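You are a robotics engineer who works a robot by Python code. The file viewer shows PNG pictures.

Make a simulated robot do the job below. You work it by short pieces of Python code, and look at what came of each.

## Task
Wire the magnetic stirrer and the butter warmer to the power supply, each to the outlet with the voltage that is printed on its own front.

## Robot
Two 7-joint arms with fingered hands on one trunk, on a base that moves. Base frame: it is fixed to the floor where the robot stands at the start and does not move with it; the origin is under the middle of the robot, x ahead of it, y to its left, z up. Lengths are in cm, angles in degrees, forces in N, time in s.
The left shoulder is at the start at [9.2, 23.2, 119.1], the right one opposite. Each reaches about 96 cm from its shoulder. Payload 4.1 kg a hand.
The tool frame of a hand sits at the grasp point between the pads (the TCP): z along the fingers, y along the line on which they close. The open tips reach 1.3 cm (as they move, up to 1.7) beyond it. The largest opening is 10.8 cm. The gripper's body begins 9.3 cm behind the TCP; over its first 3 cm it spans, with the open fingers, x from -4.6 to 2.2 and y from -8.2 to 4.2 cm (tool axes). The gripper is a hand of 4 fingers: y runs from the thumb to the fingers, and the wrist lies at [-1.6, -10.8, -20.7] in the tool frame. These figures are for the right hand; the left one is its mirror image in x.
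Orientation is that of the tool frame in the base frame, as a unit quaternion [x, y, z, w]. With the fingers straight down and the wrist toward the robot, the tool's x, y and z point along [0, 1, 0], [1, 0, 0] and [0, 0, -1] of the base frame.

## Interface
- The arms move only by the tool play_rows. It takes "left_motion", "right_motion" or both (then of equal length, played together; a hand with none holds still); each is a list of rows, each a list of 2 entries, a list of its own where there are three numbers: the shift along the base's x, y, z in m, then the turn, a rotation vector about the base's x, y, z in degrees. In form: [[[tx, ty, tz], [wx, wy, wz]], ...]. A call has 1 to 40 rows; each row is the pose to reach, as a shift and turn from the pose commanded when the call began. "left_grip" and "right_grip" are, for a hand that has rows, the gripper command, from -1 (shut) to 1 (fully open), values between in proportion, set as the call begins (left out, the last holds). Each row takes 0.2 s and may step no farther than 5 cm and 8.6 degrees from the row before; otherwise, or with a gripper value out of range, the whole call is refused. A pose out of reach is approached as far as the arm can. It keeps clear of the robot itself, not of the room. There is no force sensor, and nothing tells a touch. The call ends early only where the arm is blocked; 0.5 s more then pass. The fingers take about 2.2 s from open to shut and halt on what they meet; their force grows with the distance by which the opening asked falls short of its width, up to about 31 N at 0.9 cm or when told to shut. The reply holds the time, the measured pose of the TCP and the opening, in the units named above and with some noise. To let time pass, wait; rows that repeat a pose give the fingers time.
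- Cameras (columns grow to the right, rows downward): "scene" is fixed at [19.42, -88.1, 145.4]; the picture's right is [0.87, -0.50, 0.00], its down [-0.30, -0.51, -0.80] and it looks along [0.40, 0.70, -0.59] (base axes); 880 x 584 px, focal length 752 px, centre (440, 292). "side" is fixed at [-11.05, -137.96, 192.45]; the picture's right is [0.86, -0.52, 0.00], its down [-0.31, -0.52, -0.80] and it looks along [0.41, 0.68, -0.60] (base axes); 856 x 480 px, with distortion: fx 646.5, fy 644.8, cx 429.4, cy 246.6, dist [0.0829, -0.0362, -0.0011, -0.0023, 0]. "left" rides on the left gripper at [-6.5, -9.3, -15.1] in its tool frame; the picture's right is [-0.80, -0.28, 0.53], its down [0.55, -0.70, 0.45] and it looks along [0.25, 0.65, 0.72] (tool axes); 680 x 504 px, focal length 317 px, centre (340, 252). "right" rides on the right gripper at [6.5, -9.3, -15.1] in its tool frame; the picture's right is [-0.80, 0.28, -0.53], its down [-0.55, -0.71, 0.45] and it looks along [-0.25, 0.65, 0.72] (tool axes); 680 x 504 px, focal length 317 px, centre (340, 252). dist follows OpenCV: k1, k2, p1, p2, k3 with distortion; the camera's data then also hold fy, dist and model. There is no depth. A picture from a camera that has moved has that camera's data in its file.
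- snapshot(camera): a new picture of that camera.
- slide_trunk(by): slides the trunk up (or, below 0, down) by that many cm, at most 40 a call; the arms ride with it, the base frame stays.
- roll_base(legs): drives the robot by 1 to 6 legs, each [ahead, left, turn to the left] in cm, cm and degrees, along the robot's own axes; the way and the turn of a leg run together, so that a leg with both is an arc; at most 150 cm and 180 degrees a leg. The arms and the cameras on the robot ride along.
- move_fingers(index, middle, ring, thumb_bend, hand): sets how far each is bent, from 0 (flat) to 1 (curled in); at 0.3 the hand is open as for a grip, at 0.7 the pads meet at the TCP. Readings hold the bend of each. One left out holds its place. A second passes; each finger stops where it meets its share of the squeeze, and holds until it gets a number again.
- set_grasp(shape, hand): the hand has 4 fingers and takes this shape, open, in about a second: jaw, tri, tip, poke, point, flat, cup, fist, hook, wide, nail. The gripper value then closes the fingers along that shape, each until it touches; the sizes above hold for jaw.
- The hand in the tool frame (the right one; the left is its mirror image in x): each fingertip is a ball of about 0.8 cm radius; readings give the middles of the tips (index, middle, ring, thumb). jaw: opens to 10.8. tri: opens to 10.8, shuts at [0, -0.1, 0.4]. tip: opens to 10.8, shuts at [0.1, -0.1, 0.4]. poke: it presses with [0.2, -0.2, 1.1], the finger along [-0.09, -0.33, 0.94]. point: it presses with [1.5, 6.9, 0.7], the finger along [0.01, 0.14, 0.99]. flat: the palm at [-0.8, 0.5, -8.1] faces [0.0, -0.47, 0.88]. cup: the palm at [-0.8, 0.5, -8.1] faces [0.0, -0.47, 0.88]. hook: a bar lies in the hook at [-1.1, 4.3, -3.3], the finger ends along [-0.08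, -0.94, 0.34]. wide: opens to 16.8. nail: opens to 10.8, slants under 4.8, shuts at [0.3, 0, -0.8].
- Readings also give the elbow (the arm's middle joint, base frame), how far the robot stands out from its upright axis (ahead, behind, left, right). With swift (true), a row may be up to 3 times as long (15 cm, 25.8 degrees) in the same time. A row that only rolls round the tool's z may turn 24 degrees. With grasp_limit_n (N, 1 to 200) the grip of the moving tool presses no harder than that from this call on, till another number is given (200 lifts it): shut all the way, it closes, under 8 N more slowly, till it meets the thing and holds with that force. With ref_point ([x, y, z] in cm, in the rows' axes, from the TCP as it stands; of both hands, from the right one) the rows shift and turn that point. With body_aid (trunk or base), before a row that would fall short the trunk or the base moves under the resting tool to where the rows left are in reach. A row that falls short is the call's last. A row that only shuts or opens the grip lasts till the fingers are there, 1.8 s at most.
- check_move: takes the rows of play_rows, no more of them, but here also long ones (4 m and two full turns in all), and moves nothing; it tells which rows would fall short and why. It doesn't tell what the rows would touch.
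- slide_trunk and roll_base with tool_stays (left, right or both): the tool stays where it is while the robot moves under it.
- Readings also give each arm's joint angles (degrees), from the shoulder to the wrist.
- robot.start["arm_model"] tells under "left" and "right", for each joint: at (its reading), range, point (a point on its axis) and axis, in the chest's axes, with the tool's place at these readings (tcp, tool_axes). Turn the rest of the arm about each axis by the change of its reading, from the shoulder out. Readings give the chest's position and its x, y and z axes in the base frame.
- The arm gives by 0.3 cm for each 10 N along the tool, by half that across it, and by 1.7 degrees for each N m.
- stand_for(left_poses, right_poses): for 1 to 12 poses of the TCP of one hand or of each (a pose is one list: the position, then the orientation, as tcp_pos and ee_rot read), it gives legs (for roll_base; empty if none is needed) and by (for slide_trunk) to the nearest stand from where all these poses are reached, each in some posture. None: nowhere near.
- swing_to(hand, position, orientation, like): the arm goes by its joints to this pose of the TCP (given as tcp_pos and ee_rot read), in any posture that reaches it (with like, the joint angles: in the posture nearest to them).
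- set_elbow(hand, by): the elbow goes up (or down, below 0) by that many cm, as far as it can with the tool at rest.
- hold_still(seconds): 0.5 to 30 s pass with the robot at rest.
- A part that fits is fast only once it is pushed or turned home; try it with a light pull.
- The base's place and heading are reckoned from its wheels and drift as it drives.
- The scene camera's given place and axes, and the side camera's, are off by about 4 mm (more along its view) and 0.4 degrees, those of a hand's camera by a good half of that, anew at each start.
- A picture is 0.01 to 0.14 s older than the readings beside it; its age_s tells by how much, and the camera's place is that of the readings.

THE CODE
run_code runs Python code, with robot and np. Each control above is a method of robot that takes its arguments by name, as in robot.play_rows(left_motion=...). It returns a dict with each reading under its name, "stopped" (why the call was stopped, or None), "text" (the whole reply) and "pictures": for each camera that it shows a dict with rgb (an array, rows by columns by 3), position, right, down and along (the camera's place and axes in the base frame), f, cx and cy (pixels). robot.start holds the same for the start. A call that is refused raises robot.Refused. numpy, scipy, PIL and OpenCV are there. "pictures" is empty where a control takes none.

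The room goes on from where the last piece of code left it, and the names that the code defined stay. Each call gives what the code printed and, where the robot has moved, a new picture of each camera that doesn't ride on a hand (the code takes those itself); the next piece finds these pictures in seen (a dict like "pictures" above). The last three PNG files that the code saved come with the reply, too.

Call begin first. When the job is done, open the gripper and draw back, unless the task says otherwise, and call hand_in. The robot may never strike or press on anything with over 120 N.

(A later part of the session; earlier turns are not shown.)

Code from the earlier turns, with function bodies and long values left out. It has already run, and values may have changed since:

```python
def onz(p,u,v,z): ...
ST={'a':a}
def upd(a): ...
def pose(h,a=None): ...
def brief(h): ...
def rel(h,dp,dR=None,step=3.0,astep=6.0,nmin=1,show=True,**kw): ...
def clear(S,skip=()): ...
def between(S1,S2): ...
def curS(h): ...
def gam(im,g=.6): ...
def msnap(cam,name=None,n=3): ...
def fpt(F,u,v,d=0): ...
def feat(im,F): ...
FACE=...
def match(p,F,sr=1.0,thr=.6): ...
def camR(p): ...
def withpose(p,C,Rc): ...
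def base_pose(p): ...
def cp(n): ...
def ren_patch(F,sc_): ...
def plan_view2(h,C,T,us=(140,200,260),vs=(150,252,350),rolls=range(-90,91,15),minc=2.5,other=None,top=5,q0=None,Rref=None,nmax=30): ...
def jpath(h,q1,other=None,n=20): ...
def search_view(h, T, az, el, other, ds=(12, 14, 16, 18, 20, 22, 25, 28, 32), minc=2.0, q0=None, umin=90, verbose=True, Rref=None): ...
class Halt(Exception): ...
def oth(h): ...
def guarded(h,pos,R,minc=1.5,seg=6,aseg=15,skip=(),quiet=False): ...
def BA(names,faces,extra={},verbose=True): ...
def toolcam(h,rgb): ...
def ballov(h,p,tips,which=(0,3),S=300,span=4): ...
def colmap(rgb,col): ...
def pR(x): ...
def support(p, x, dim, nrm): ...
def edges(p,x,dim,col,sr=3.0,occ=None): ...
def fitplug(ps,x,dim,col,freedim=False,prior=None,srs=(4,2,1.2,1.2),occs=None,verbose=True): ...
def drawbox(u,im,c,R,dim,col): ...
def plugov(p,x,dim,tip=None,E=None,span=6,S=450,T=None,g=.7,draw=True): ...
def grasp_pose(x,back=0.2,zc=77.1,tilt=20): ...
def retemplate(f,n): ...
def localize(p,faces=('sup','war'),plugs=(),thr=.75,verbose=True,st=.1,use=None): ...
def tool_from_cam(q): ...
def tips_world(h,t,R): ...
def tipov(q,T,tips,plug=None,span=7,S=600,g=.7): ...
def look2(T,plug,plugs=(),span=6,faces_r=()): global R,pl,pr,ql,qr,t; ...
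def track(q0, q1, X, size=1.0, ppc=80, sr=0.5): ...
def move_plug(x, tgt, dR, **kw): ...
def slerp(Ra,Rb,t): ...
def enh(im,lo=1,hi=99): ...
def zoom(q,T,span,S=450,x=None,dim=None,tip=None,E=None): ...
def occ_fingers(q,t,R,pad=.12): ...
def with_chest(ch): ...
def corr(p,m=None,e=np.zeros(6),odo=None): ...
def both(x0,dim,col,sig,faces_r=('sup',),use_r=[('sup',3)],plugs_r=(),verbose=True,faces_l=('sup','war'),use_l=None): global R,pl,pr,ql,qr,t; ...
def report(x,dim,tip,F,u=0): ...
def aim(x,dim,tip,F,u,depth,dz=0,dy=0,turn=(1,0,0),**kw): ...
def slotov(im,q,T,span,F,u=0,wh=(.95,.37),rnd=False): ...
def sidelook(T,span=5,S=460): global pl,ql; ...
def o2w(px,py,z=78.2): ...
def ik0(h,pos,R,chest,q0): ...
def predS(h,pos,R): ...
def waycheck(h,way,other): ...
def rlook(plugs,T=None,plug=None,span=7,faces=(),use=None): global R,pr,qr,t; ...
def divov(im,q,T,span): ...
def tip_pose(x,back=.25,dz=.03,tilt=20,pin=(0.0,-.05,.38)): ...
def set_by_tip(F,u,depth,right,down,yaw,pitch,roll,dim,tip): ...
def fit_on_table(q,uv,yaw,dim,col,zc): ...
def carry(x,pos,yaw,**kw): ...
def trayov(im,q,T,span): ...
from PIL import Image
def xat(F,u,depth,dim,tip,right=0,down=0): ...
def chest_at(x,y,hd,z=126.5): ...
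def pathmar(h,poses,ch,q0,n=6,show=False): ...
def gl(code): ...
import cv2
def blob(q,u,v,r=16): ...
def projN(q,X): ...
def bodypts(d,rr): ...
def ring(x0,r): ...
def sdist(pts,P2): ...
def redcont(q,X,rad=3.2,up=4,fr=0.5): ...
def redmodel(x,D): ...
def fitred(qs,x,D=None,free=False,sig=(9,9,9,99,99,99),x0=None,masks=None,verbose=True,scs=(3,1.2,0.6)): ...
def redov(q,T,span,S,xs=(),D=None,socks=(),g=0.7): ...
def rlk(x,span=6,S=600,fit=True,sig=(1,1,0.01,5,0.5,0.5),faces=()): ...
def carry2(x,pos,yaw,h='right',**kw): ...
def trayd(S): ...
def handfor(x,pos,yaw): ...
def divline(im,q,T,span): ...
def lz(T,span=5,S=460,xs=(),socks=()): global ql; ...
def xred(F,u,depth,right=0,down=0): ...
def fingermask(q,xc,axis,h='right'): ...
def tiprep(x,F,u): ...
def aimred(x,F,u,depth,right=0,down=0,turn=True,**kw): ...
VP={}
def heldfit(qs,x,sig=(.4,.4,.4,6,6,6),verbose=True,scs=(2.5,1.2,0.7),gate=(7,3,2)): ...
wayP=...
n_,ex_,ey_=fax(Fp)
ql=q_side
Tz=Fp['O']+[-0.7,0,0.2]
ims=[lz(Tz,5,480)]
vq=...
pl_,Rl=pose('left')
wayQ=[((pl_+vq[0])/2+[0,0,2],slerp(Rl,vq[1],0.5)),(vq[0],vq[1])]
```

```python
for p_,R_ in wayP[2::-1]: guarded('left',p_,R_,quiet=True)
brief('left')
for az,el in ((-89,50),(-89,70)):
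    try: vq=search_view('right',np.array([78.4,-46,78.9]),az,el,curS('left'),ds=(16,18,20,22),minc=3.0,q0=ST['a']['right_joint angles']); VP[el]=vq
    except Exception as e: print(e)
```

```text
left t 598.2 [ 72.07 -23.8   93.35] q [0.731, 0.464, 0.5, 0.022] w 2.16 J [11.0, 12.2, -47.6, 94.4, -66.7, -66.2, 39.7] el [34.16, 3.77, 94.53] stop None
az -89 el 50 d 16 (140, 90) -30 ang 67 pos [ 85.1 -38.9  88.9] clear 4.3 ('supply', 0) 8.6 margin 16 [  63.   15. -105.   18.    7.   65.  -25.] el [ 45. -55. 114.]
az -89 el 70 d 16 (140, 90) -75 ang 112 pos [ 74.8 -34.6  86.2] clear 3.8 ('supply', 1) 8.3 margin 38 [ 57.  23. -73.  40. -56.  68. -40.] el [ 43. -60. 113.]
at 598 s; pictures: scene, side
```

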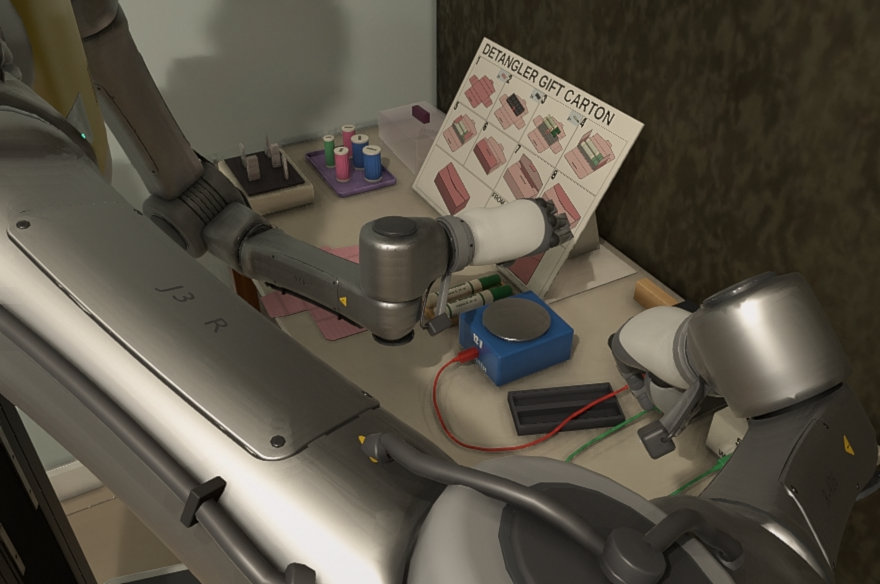

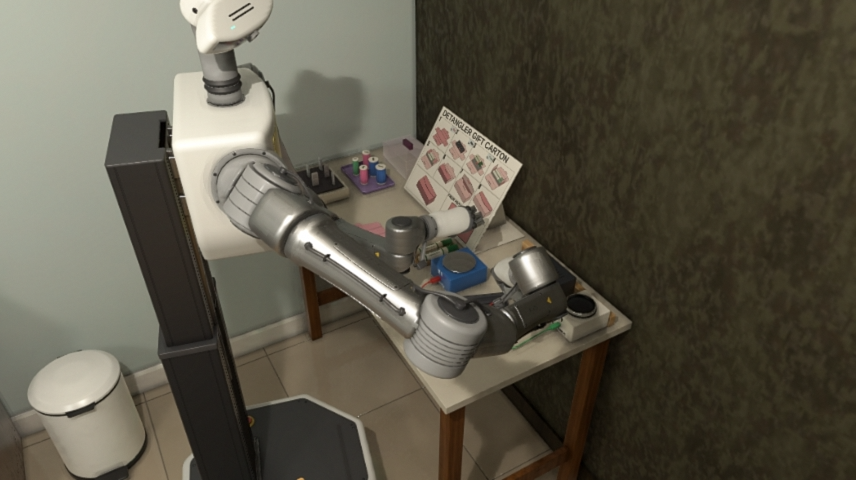

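```python
guarded('left',[62,-12,96],pose('left')[1])
vq=VP[70]; pr0,Rr0=pose('right')
wayQ=[(np.array([66,-47,96.]),slerp(Rr0,vq[1],0.4)),(np.array([72,-38,93.]),slerp(Rr0,vq[1],0.85)),(vq[0]+[-0.3,0,1.5],vq[1])]
waycheck('right',wayQ,curS('left'))
```

```text
left t 601.4 [ 61.97 -11.91  95.89] q [0.731, 0.464, 0.5, 0.023] w 2.16 J [-6.1, 26.5, -49.1, 118.6, -69.8, -67.9, 37.8] el [25.15, 16.14, 96.26] stop None
  min clearance 9.2 now (np.float64(13.3), 'markers', 2) 29.0
[ 66. -47.  96.] (np.float64(16.2), 'warmer', 1) 22.5 margin 54 [ 49.  54. -65.  85. -59.  50.  40.] elbow [ 31. -76. 119.]
[ 72. -38.  93.] (np.float64(10.8), 'supply', 0) 18.6 margin 49 [ 53.  35. -65.  63. -62.  66. -12.] elbow [ 39. -68. 115.]
[ 74.5 -34.6  87.7] (np.float64(5.2), 'supply', 0) 18.7 margin 42 [ 55.  24. -66.  44. -63.  70. -36.] elbow [ 42. -61. 113.]
at 601 s; pictures: scene, side
```

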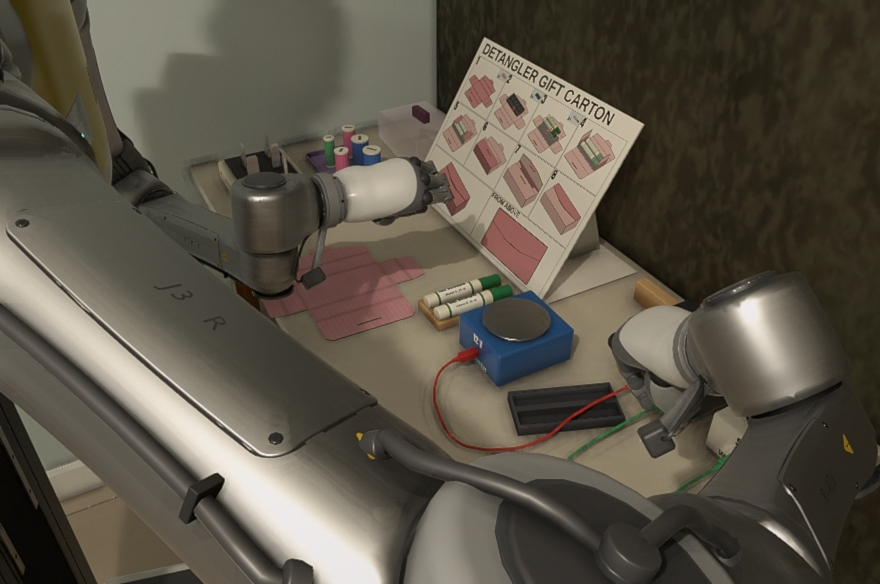

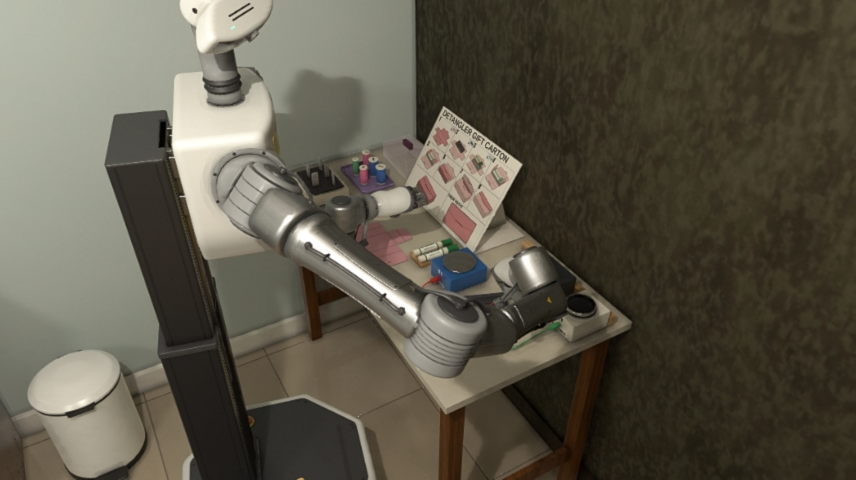

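```python
for p_,R_ in wayQ: guarded('right',p_,R_,quiet=True)
brief('right')
p=msnap('right','F1'); qr=corr(p); print(qr['position'])
ims=[zoom(qr,fpt(FACE['sup'],0,0)+[-0.8,0,0],4.5,480),zoom(qr,fpt(FACE['sup'],4.31,0)+[-0.8,0,0],4.5,480),zoom(qr,FACE['war']['O']+[-0.8,0,0],4.5,480)]
Image.fromarray(np.hstack(ims)).save('a.png'); Image.fromarray(gam(p['rgb'],0.7)).save('b.png')
```

```text
right t 611.3 [ 74.49 -34.69  87.81] q [0.666, -0.497, -0.078, -0.551] w 1.88 J [54.7, 24.3, -66.1, 45.2, -63.2, 69.5, -35.5] el [41.45, -61.53, 112.74] stop None
[ 78.188 -52.181  95.787]
Traceback (most recent call last):
  File "code206", line 5, in <module>
    ims=[zoom(qr,fpt(FACE['sup'],0,0)+[-0.8,0,0],4.5,480),zoom(qr,fpt(FACE['sup'],4.31,0)+[-0.8,0,0],4.5,480),zoom(qr,FACE['war']['O']+[-0.8,0,0],4.5,480)]
                                                                                                              ~~~~^^^^^^^^^^^^^^^^^^^^^^^^^^^^^^^^^^^^^^^^
  File "code47", line 6, in zoom
    u=upright(q,T,span,S);im=enh(gam(u['rgb'],.7)).copy()
                             ~~~^^^^^^^^^^^^^^^^^^
  File "code47", line 4, in enh
    a_,b_=np.percentile(im[im.sum(2)>0],[lo,hi]);return np.clip((im.astype(np.float32)-a_)/(b_-a_)*255,0,255).astype(np.uint8)
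          ~~~~~~~~~~~~~^^^^^^^^^^^^^^^^^^^^^^^^^
IndexError: index 0 is out of bounds for axis 0 with size 0
at 611 s; pictures: scene, side
```

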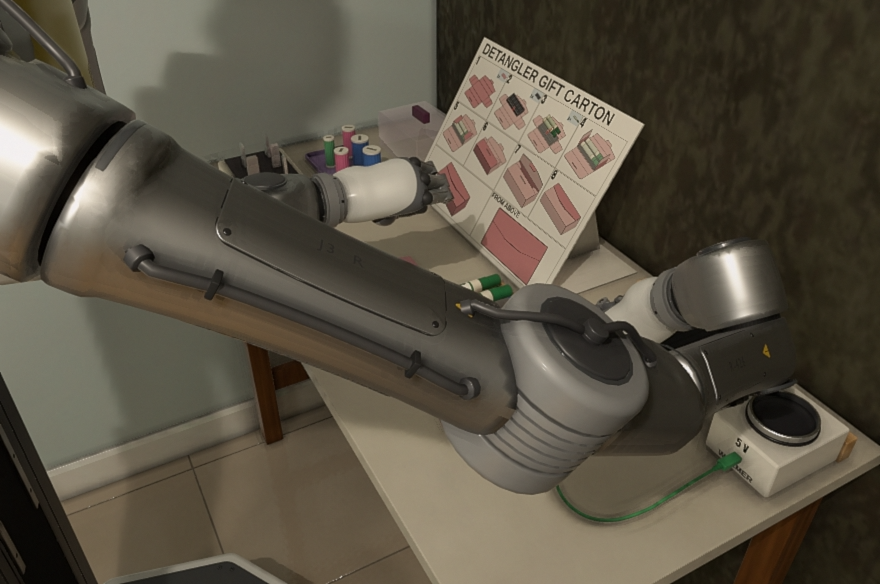

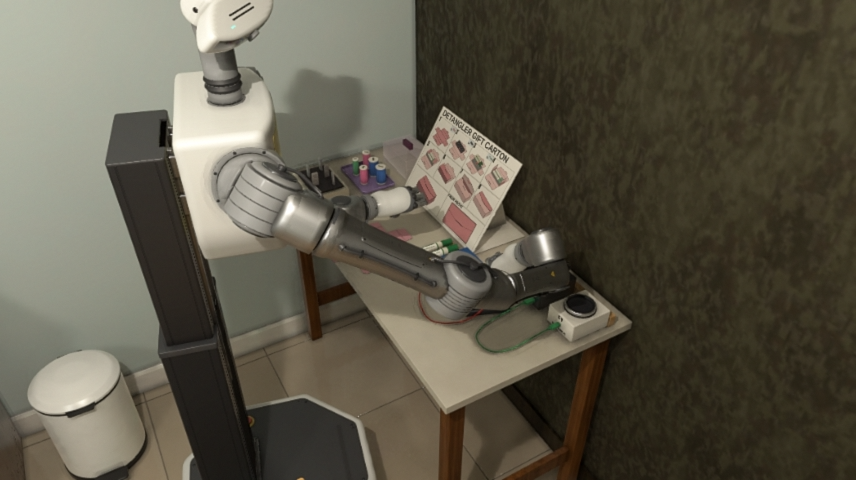

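```python
ims=[zoom(qr,fpt(FACE['sup'],0,0)+[-0.8,0,0],4.5,480),zoom(qr,fpt(FACE['sup'],4.31,0)+[-0.8,0,0],4.5,480)]
raw=[gam(p['rgb'],0.7)]
t_,R_=pose('right'); guarded('right',t_+[-0.5,-9,0],R_)
p=msnap('right','F2'); qr=corr(p); print(qr['position'])
ims.append(zoom(qr,FACE['war']['O']+[-0.8,0,0],4.5,480)); raw.append(gam(p['rgb'],0.7))
Image.fromarray(np.hstack(ims)).save('a.png'); Image.fromarray(np.hstack(raw)).save('b.png')
```

```text
right t 613.7 [ 73.98 -43.76  87.79] q [0.667, -0.496, -0.075, -0.551] w 1.88 J [53.7, 30.0, -64.7, 41.2, -60.9, 75.6, -43.5] el [40.13, -64.55, 113.74] stop None
  min clearance 5.5 now (np.float64(5.6), 'supply', 1) 27.8
[ 77.699 -61.287  95.846]
at 614 s; pictures: scene, side, a.png, b.png
```

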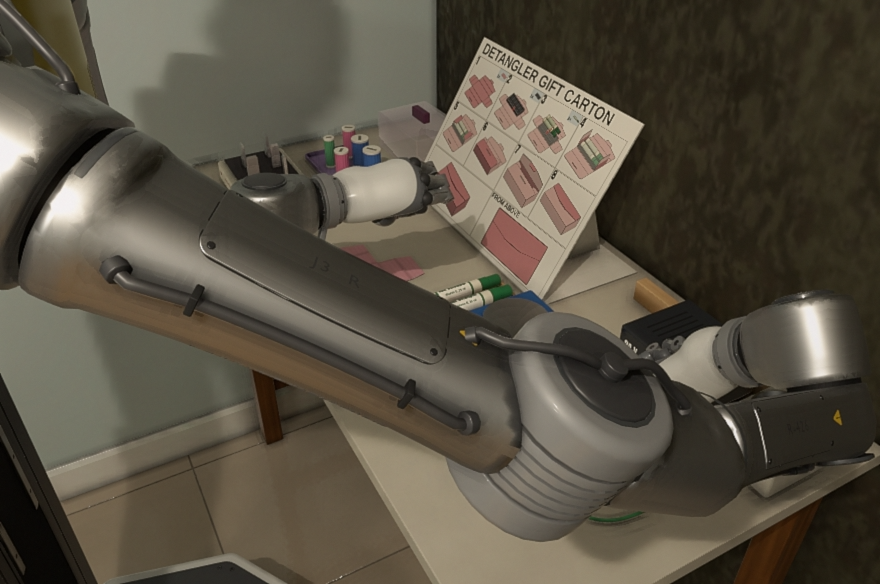

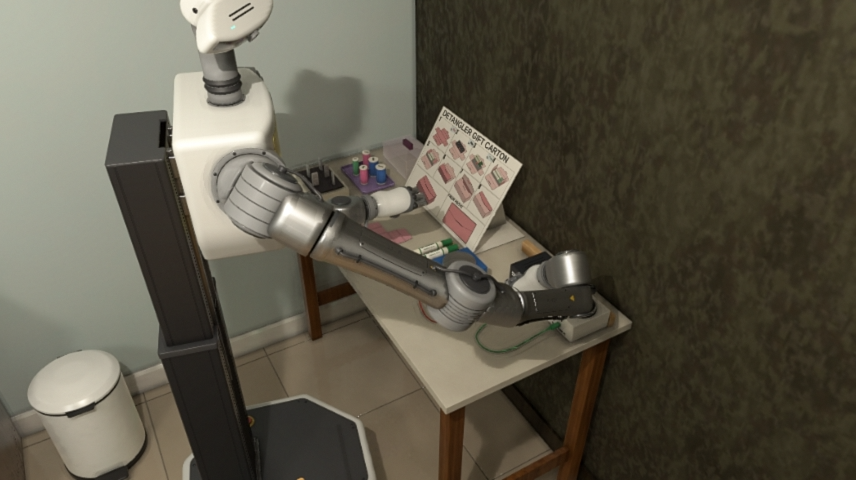

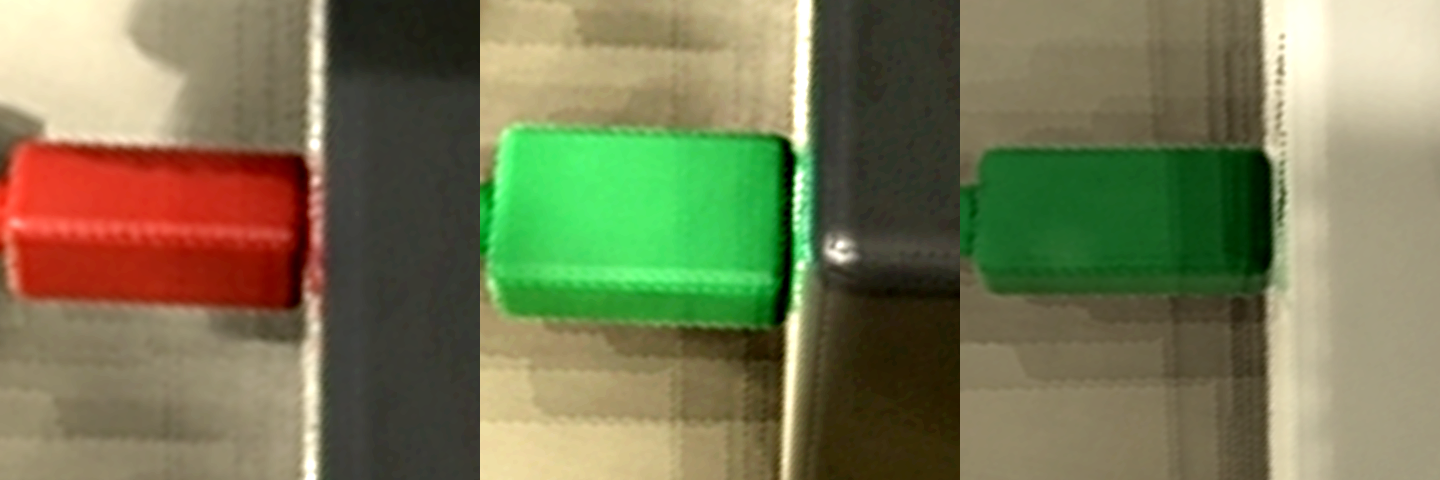

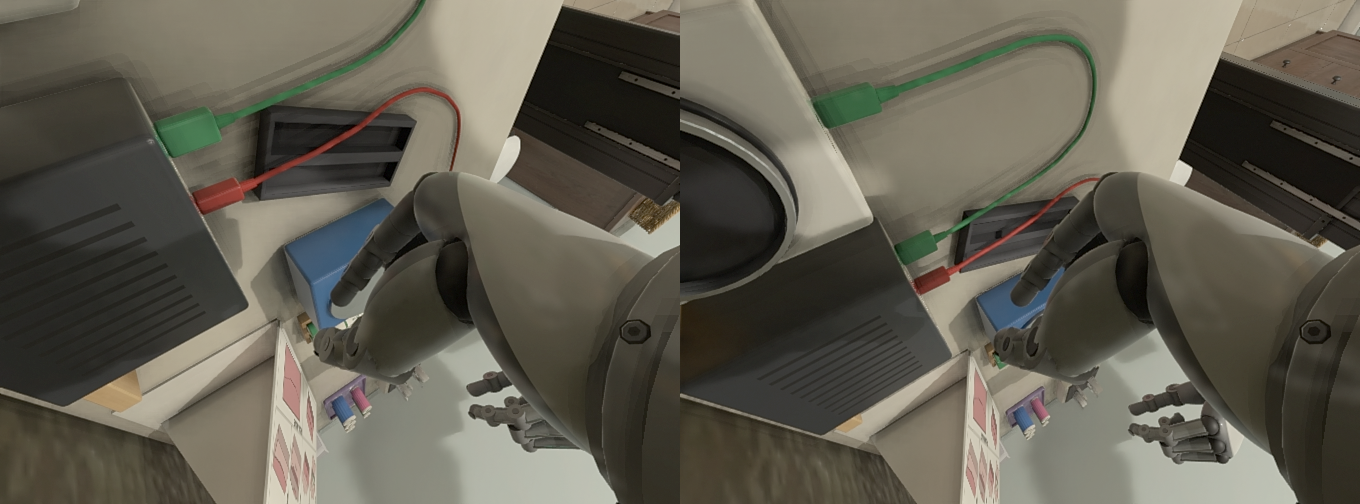

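```python
guarded('left',[60,6,101],pose('left')[1])
t_,R_=pose('right')
wayZ=[(np.array([68,-36,91.]),R_),(np.array([58.0,-16.5,88.5]),R_)]
waycheck('right',wayZ,curS('left'))
```

```text
left t 617.4 [ 60.09   5.84 101.08] q [0.732, 0.465, 0.498, 0.024] w 2.16 J [-24.4, 53.6, -32.6, 133.5, -63.9, -60.0, 53.0] el [19.22, 32.43, 109.25] stop None
  min clearance 14.9 now (np.float64(19.9), 'b2', 0) 46.3
[ 68. -36.  91.] (np.float64(6.6), 'supply', 1) 36.9 margin 41 [ 50.  36. -66.  68. -66.  66. -26.] elbow [ 37. -68. 114.]
[ 58.  -16.5  88.5] (np.float64(4.5), 'stirrer', 3) 19.0 margin 48 [ 50.  25. -76.  84. -83.  47.   2.] elbow [ 39. -61. 110.]
at 617 s; pictures: scene, side
```

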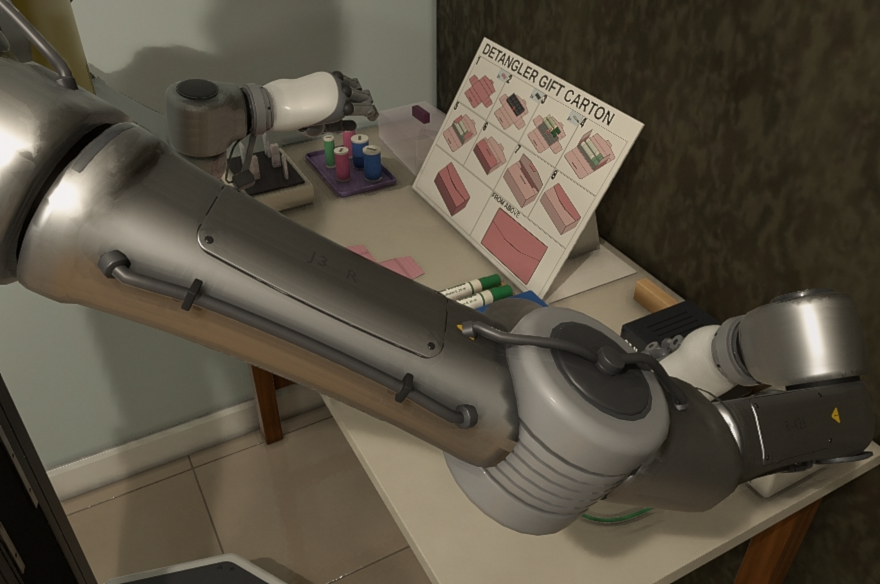

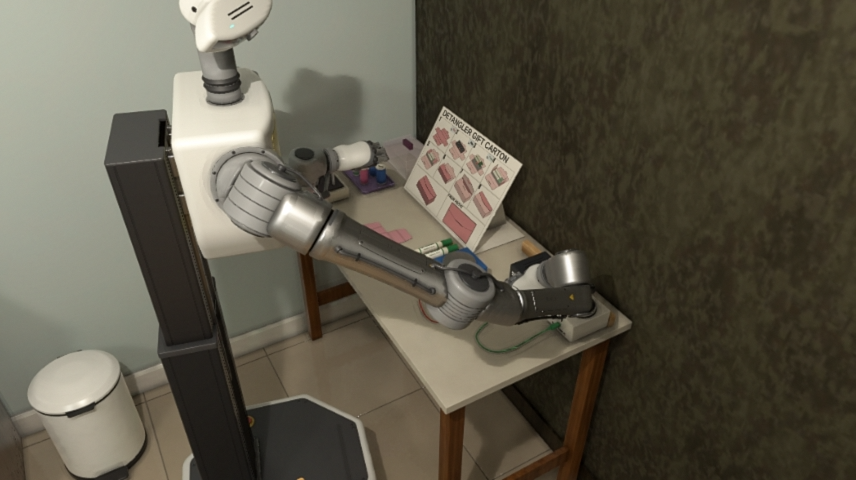

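```python
for p_,R_ in wayZ: guarded('right',p_,R_,quiet=True)
brief('right')
p=msnap('right','F3'); qr=corr(p); print(qr['position'])
Image.fromarray(np.hstack([zoom(qr,FACE['sti']['O']+[-0.8,0,0],4.5,504),gam(p['rgb'],0.7)])).save('a.png')
```

```text
right t 622.7 [ 57.98 -16.42  88.71] q [0.669, -0.494, -0.077, -0.549] w 1.88 J [50.4, 24.7, -75.7, 84.7, -83.8, 47.5, 2.8] el [39.39, -61.67, 110.04] stop None
[ 61.846 -33.926  96.767]
at 623 s; pictures: scene, side, a.png
```

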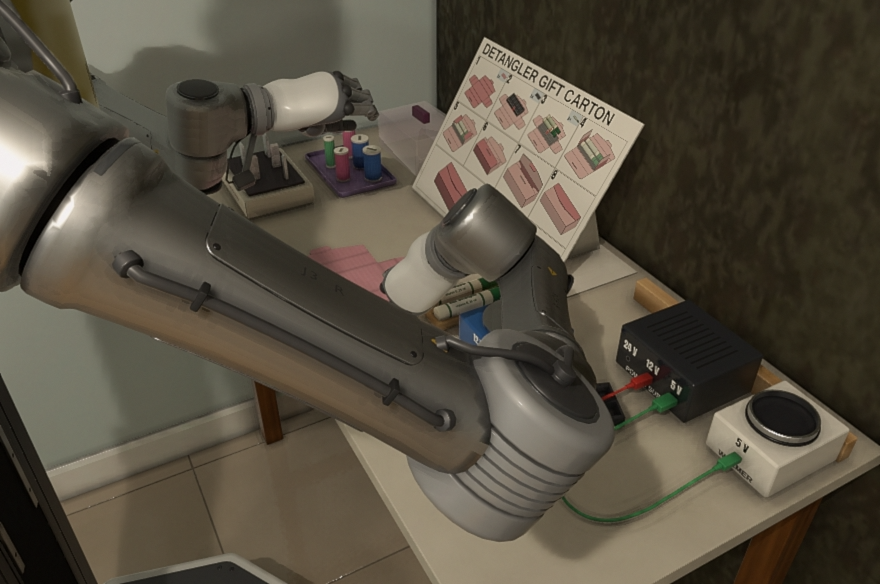

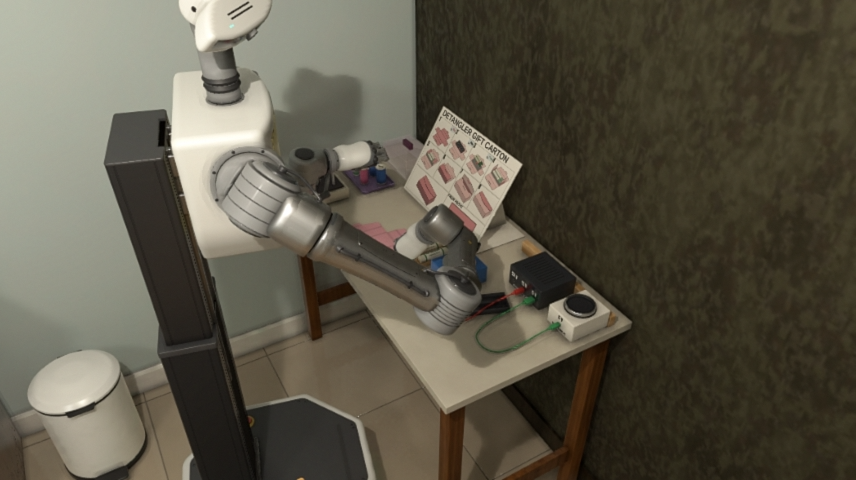

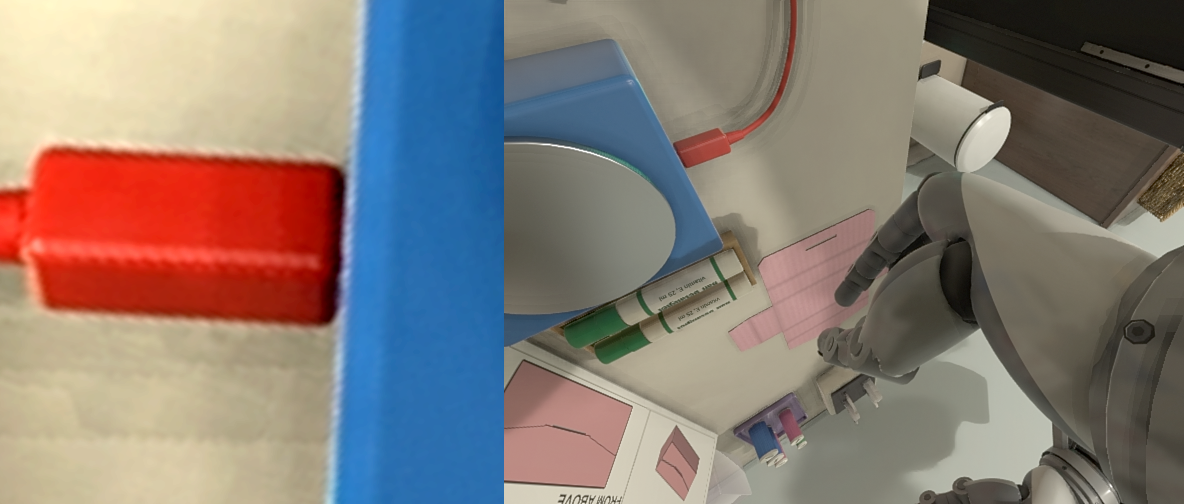

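```python
t_,R_=pose('right'); guarded('right',[55,-26,102],R_)
rel('right',[0,0,0],nmin=3,grip=1,grasp_limit_n=200); rel('left',[0,0,0],nmin=3,grip=1)
print(clear(curS('left')),clear(curS('right')),between(curS('left'),curS('right')))
print('bin',onz(seen['side'],110,470,0), ST['a']['robot x, y, heading'], ST['a']['stands out'])
```

```text
right t 625.2 [ 55.17 -26.12 101.87] q [0.666, -0.496, -0.08, -0.552] w 1.88 J [55.0, 43.6, -68.7, 106.0, -77.4, 53.7, 10.2] el [36.76, -71.86, 118.06] stop None
  min clearance 10.1 now (np.float64(18.7), 'stirrer', 0) 23.4
right t 627.3 [ 55.18 -26.08 101.83] q [0.666, -0.496, -0.08, -0.552] w 10.38 J [54.9, 43.5, -68.7, 106.0, -77.3, 53.7, 10.0] el [36.76, -71.86, 118.06] stop None
left t 630.6 [ 60.01   5.8  101.07] q [0.731, 0.465, 0.499, 0.023] w 10.59 J [-24.3, 53.3, -32.7, 133.5, -63.9, -60.2, 52.7] el [19.56, 32.28, 109.23] stop None
(np.float64(20.0), 'b2', 0) (np.float64(18.7), 'stirrer', 0) (np.float64(23.3), (np.int64(7), np.int64(1)))
bin [-34.464  28.633   0.   ] [10.69, -19.82, -15.2] [58.2, 28.9, 61.5, 49.7]
at 631 s; pictures: scene, side
```

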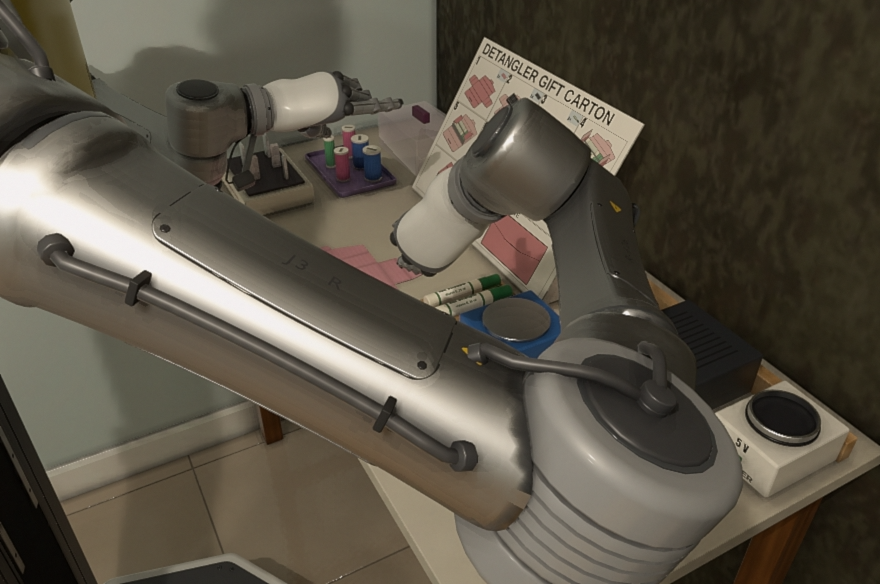

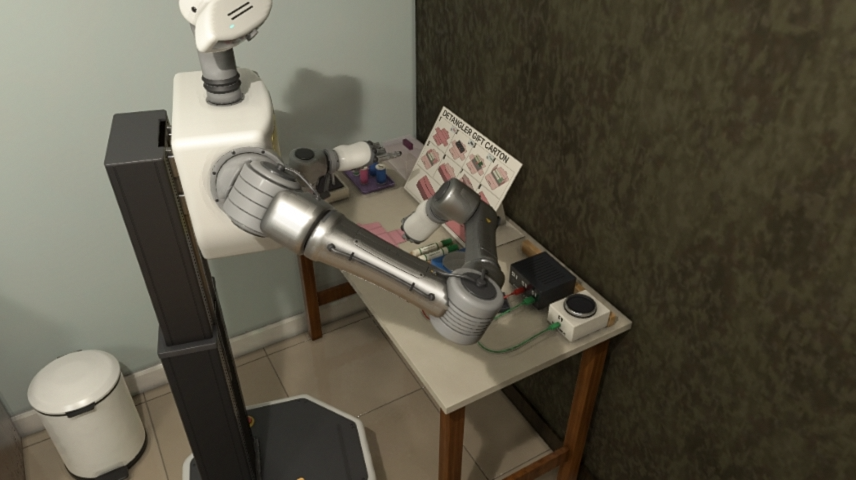

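```python
a=robot.roll_base(legs=[[-18,0,0]]); upd(a); print(a['stopped'],a['robot x, y, heading'])
a=robot.hold_still(seconds=3); upd(a)
s1=robot.snapshot(camera='scene')['pictures']['scene']['rgb']; s0=robot.start['pictures']['scene']['rgb']
Image.fromarray(np.vstack([cv2.resize(gam(s_[90:560,200:880],0.75),None,fx=1.5,fy=1.5) for s_ in (s0,s1)])).save('a.png')
```

```text
None [-7.17, -16.09, -14.6]
at 636 s; pictures: scene, side, a.png
```

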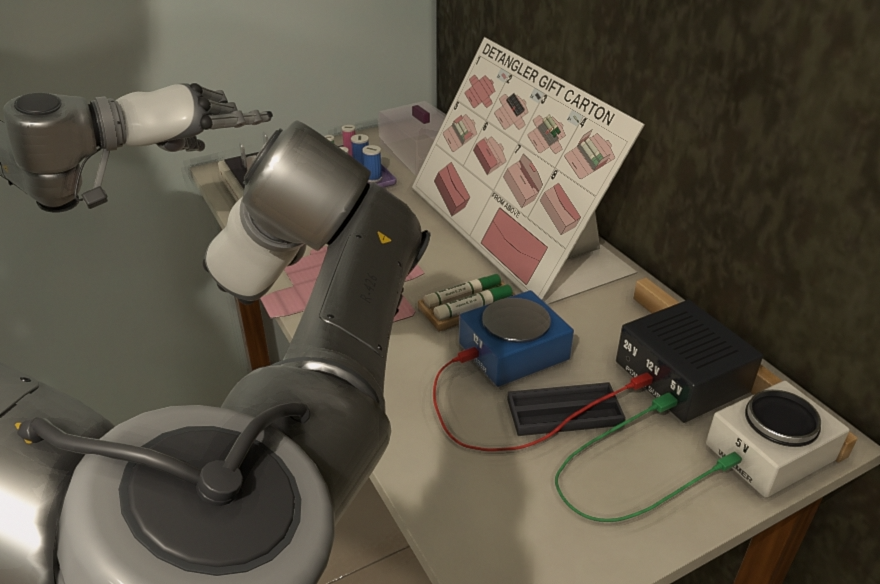

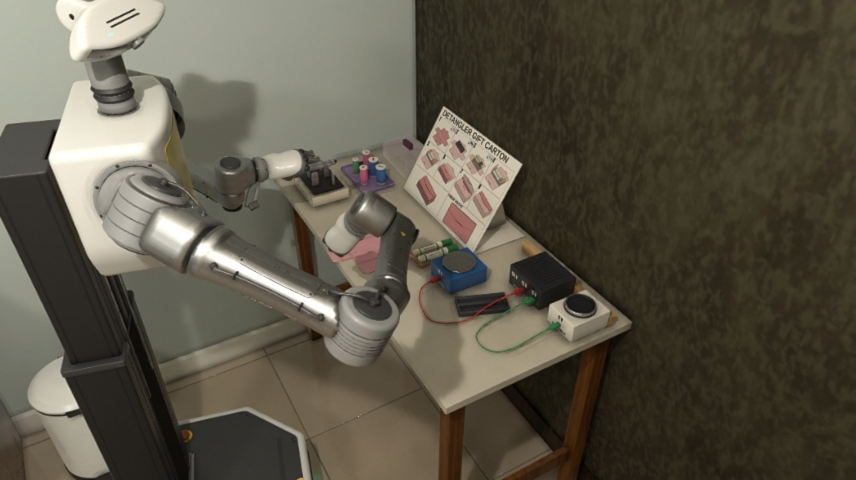

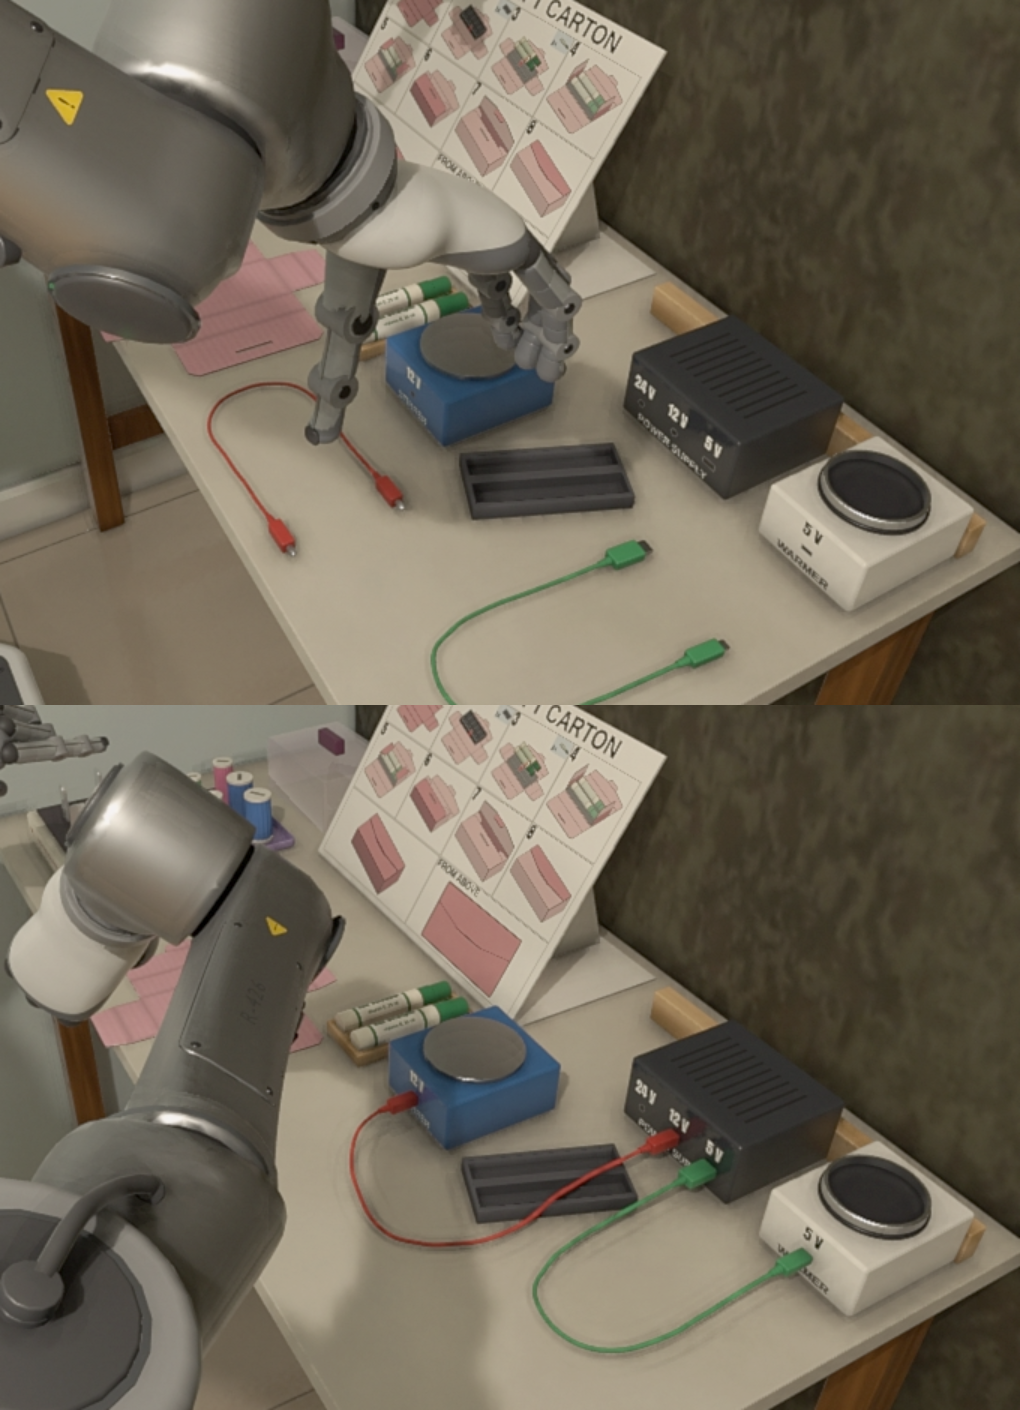

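Request:
hand_in()

```text
Handed in.
```

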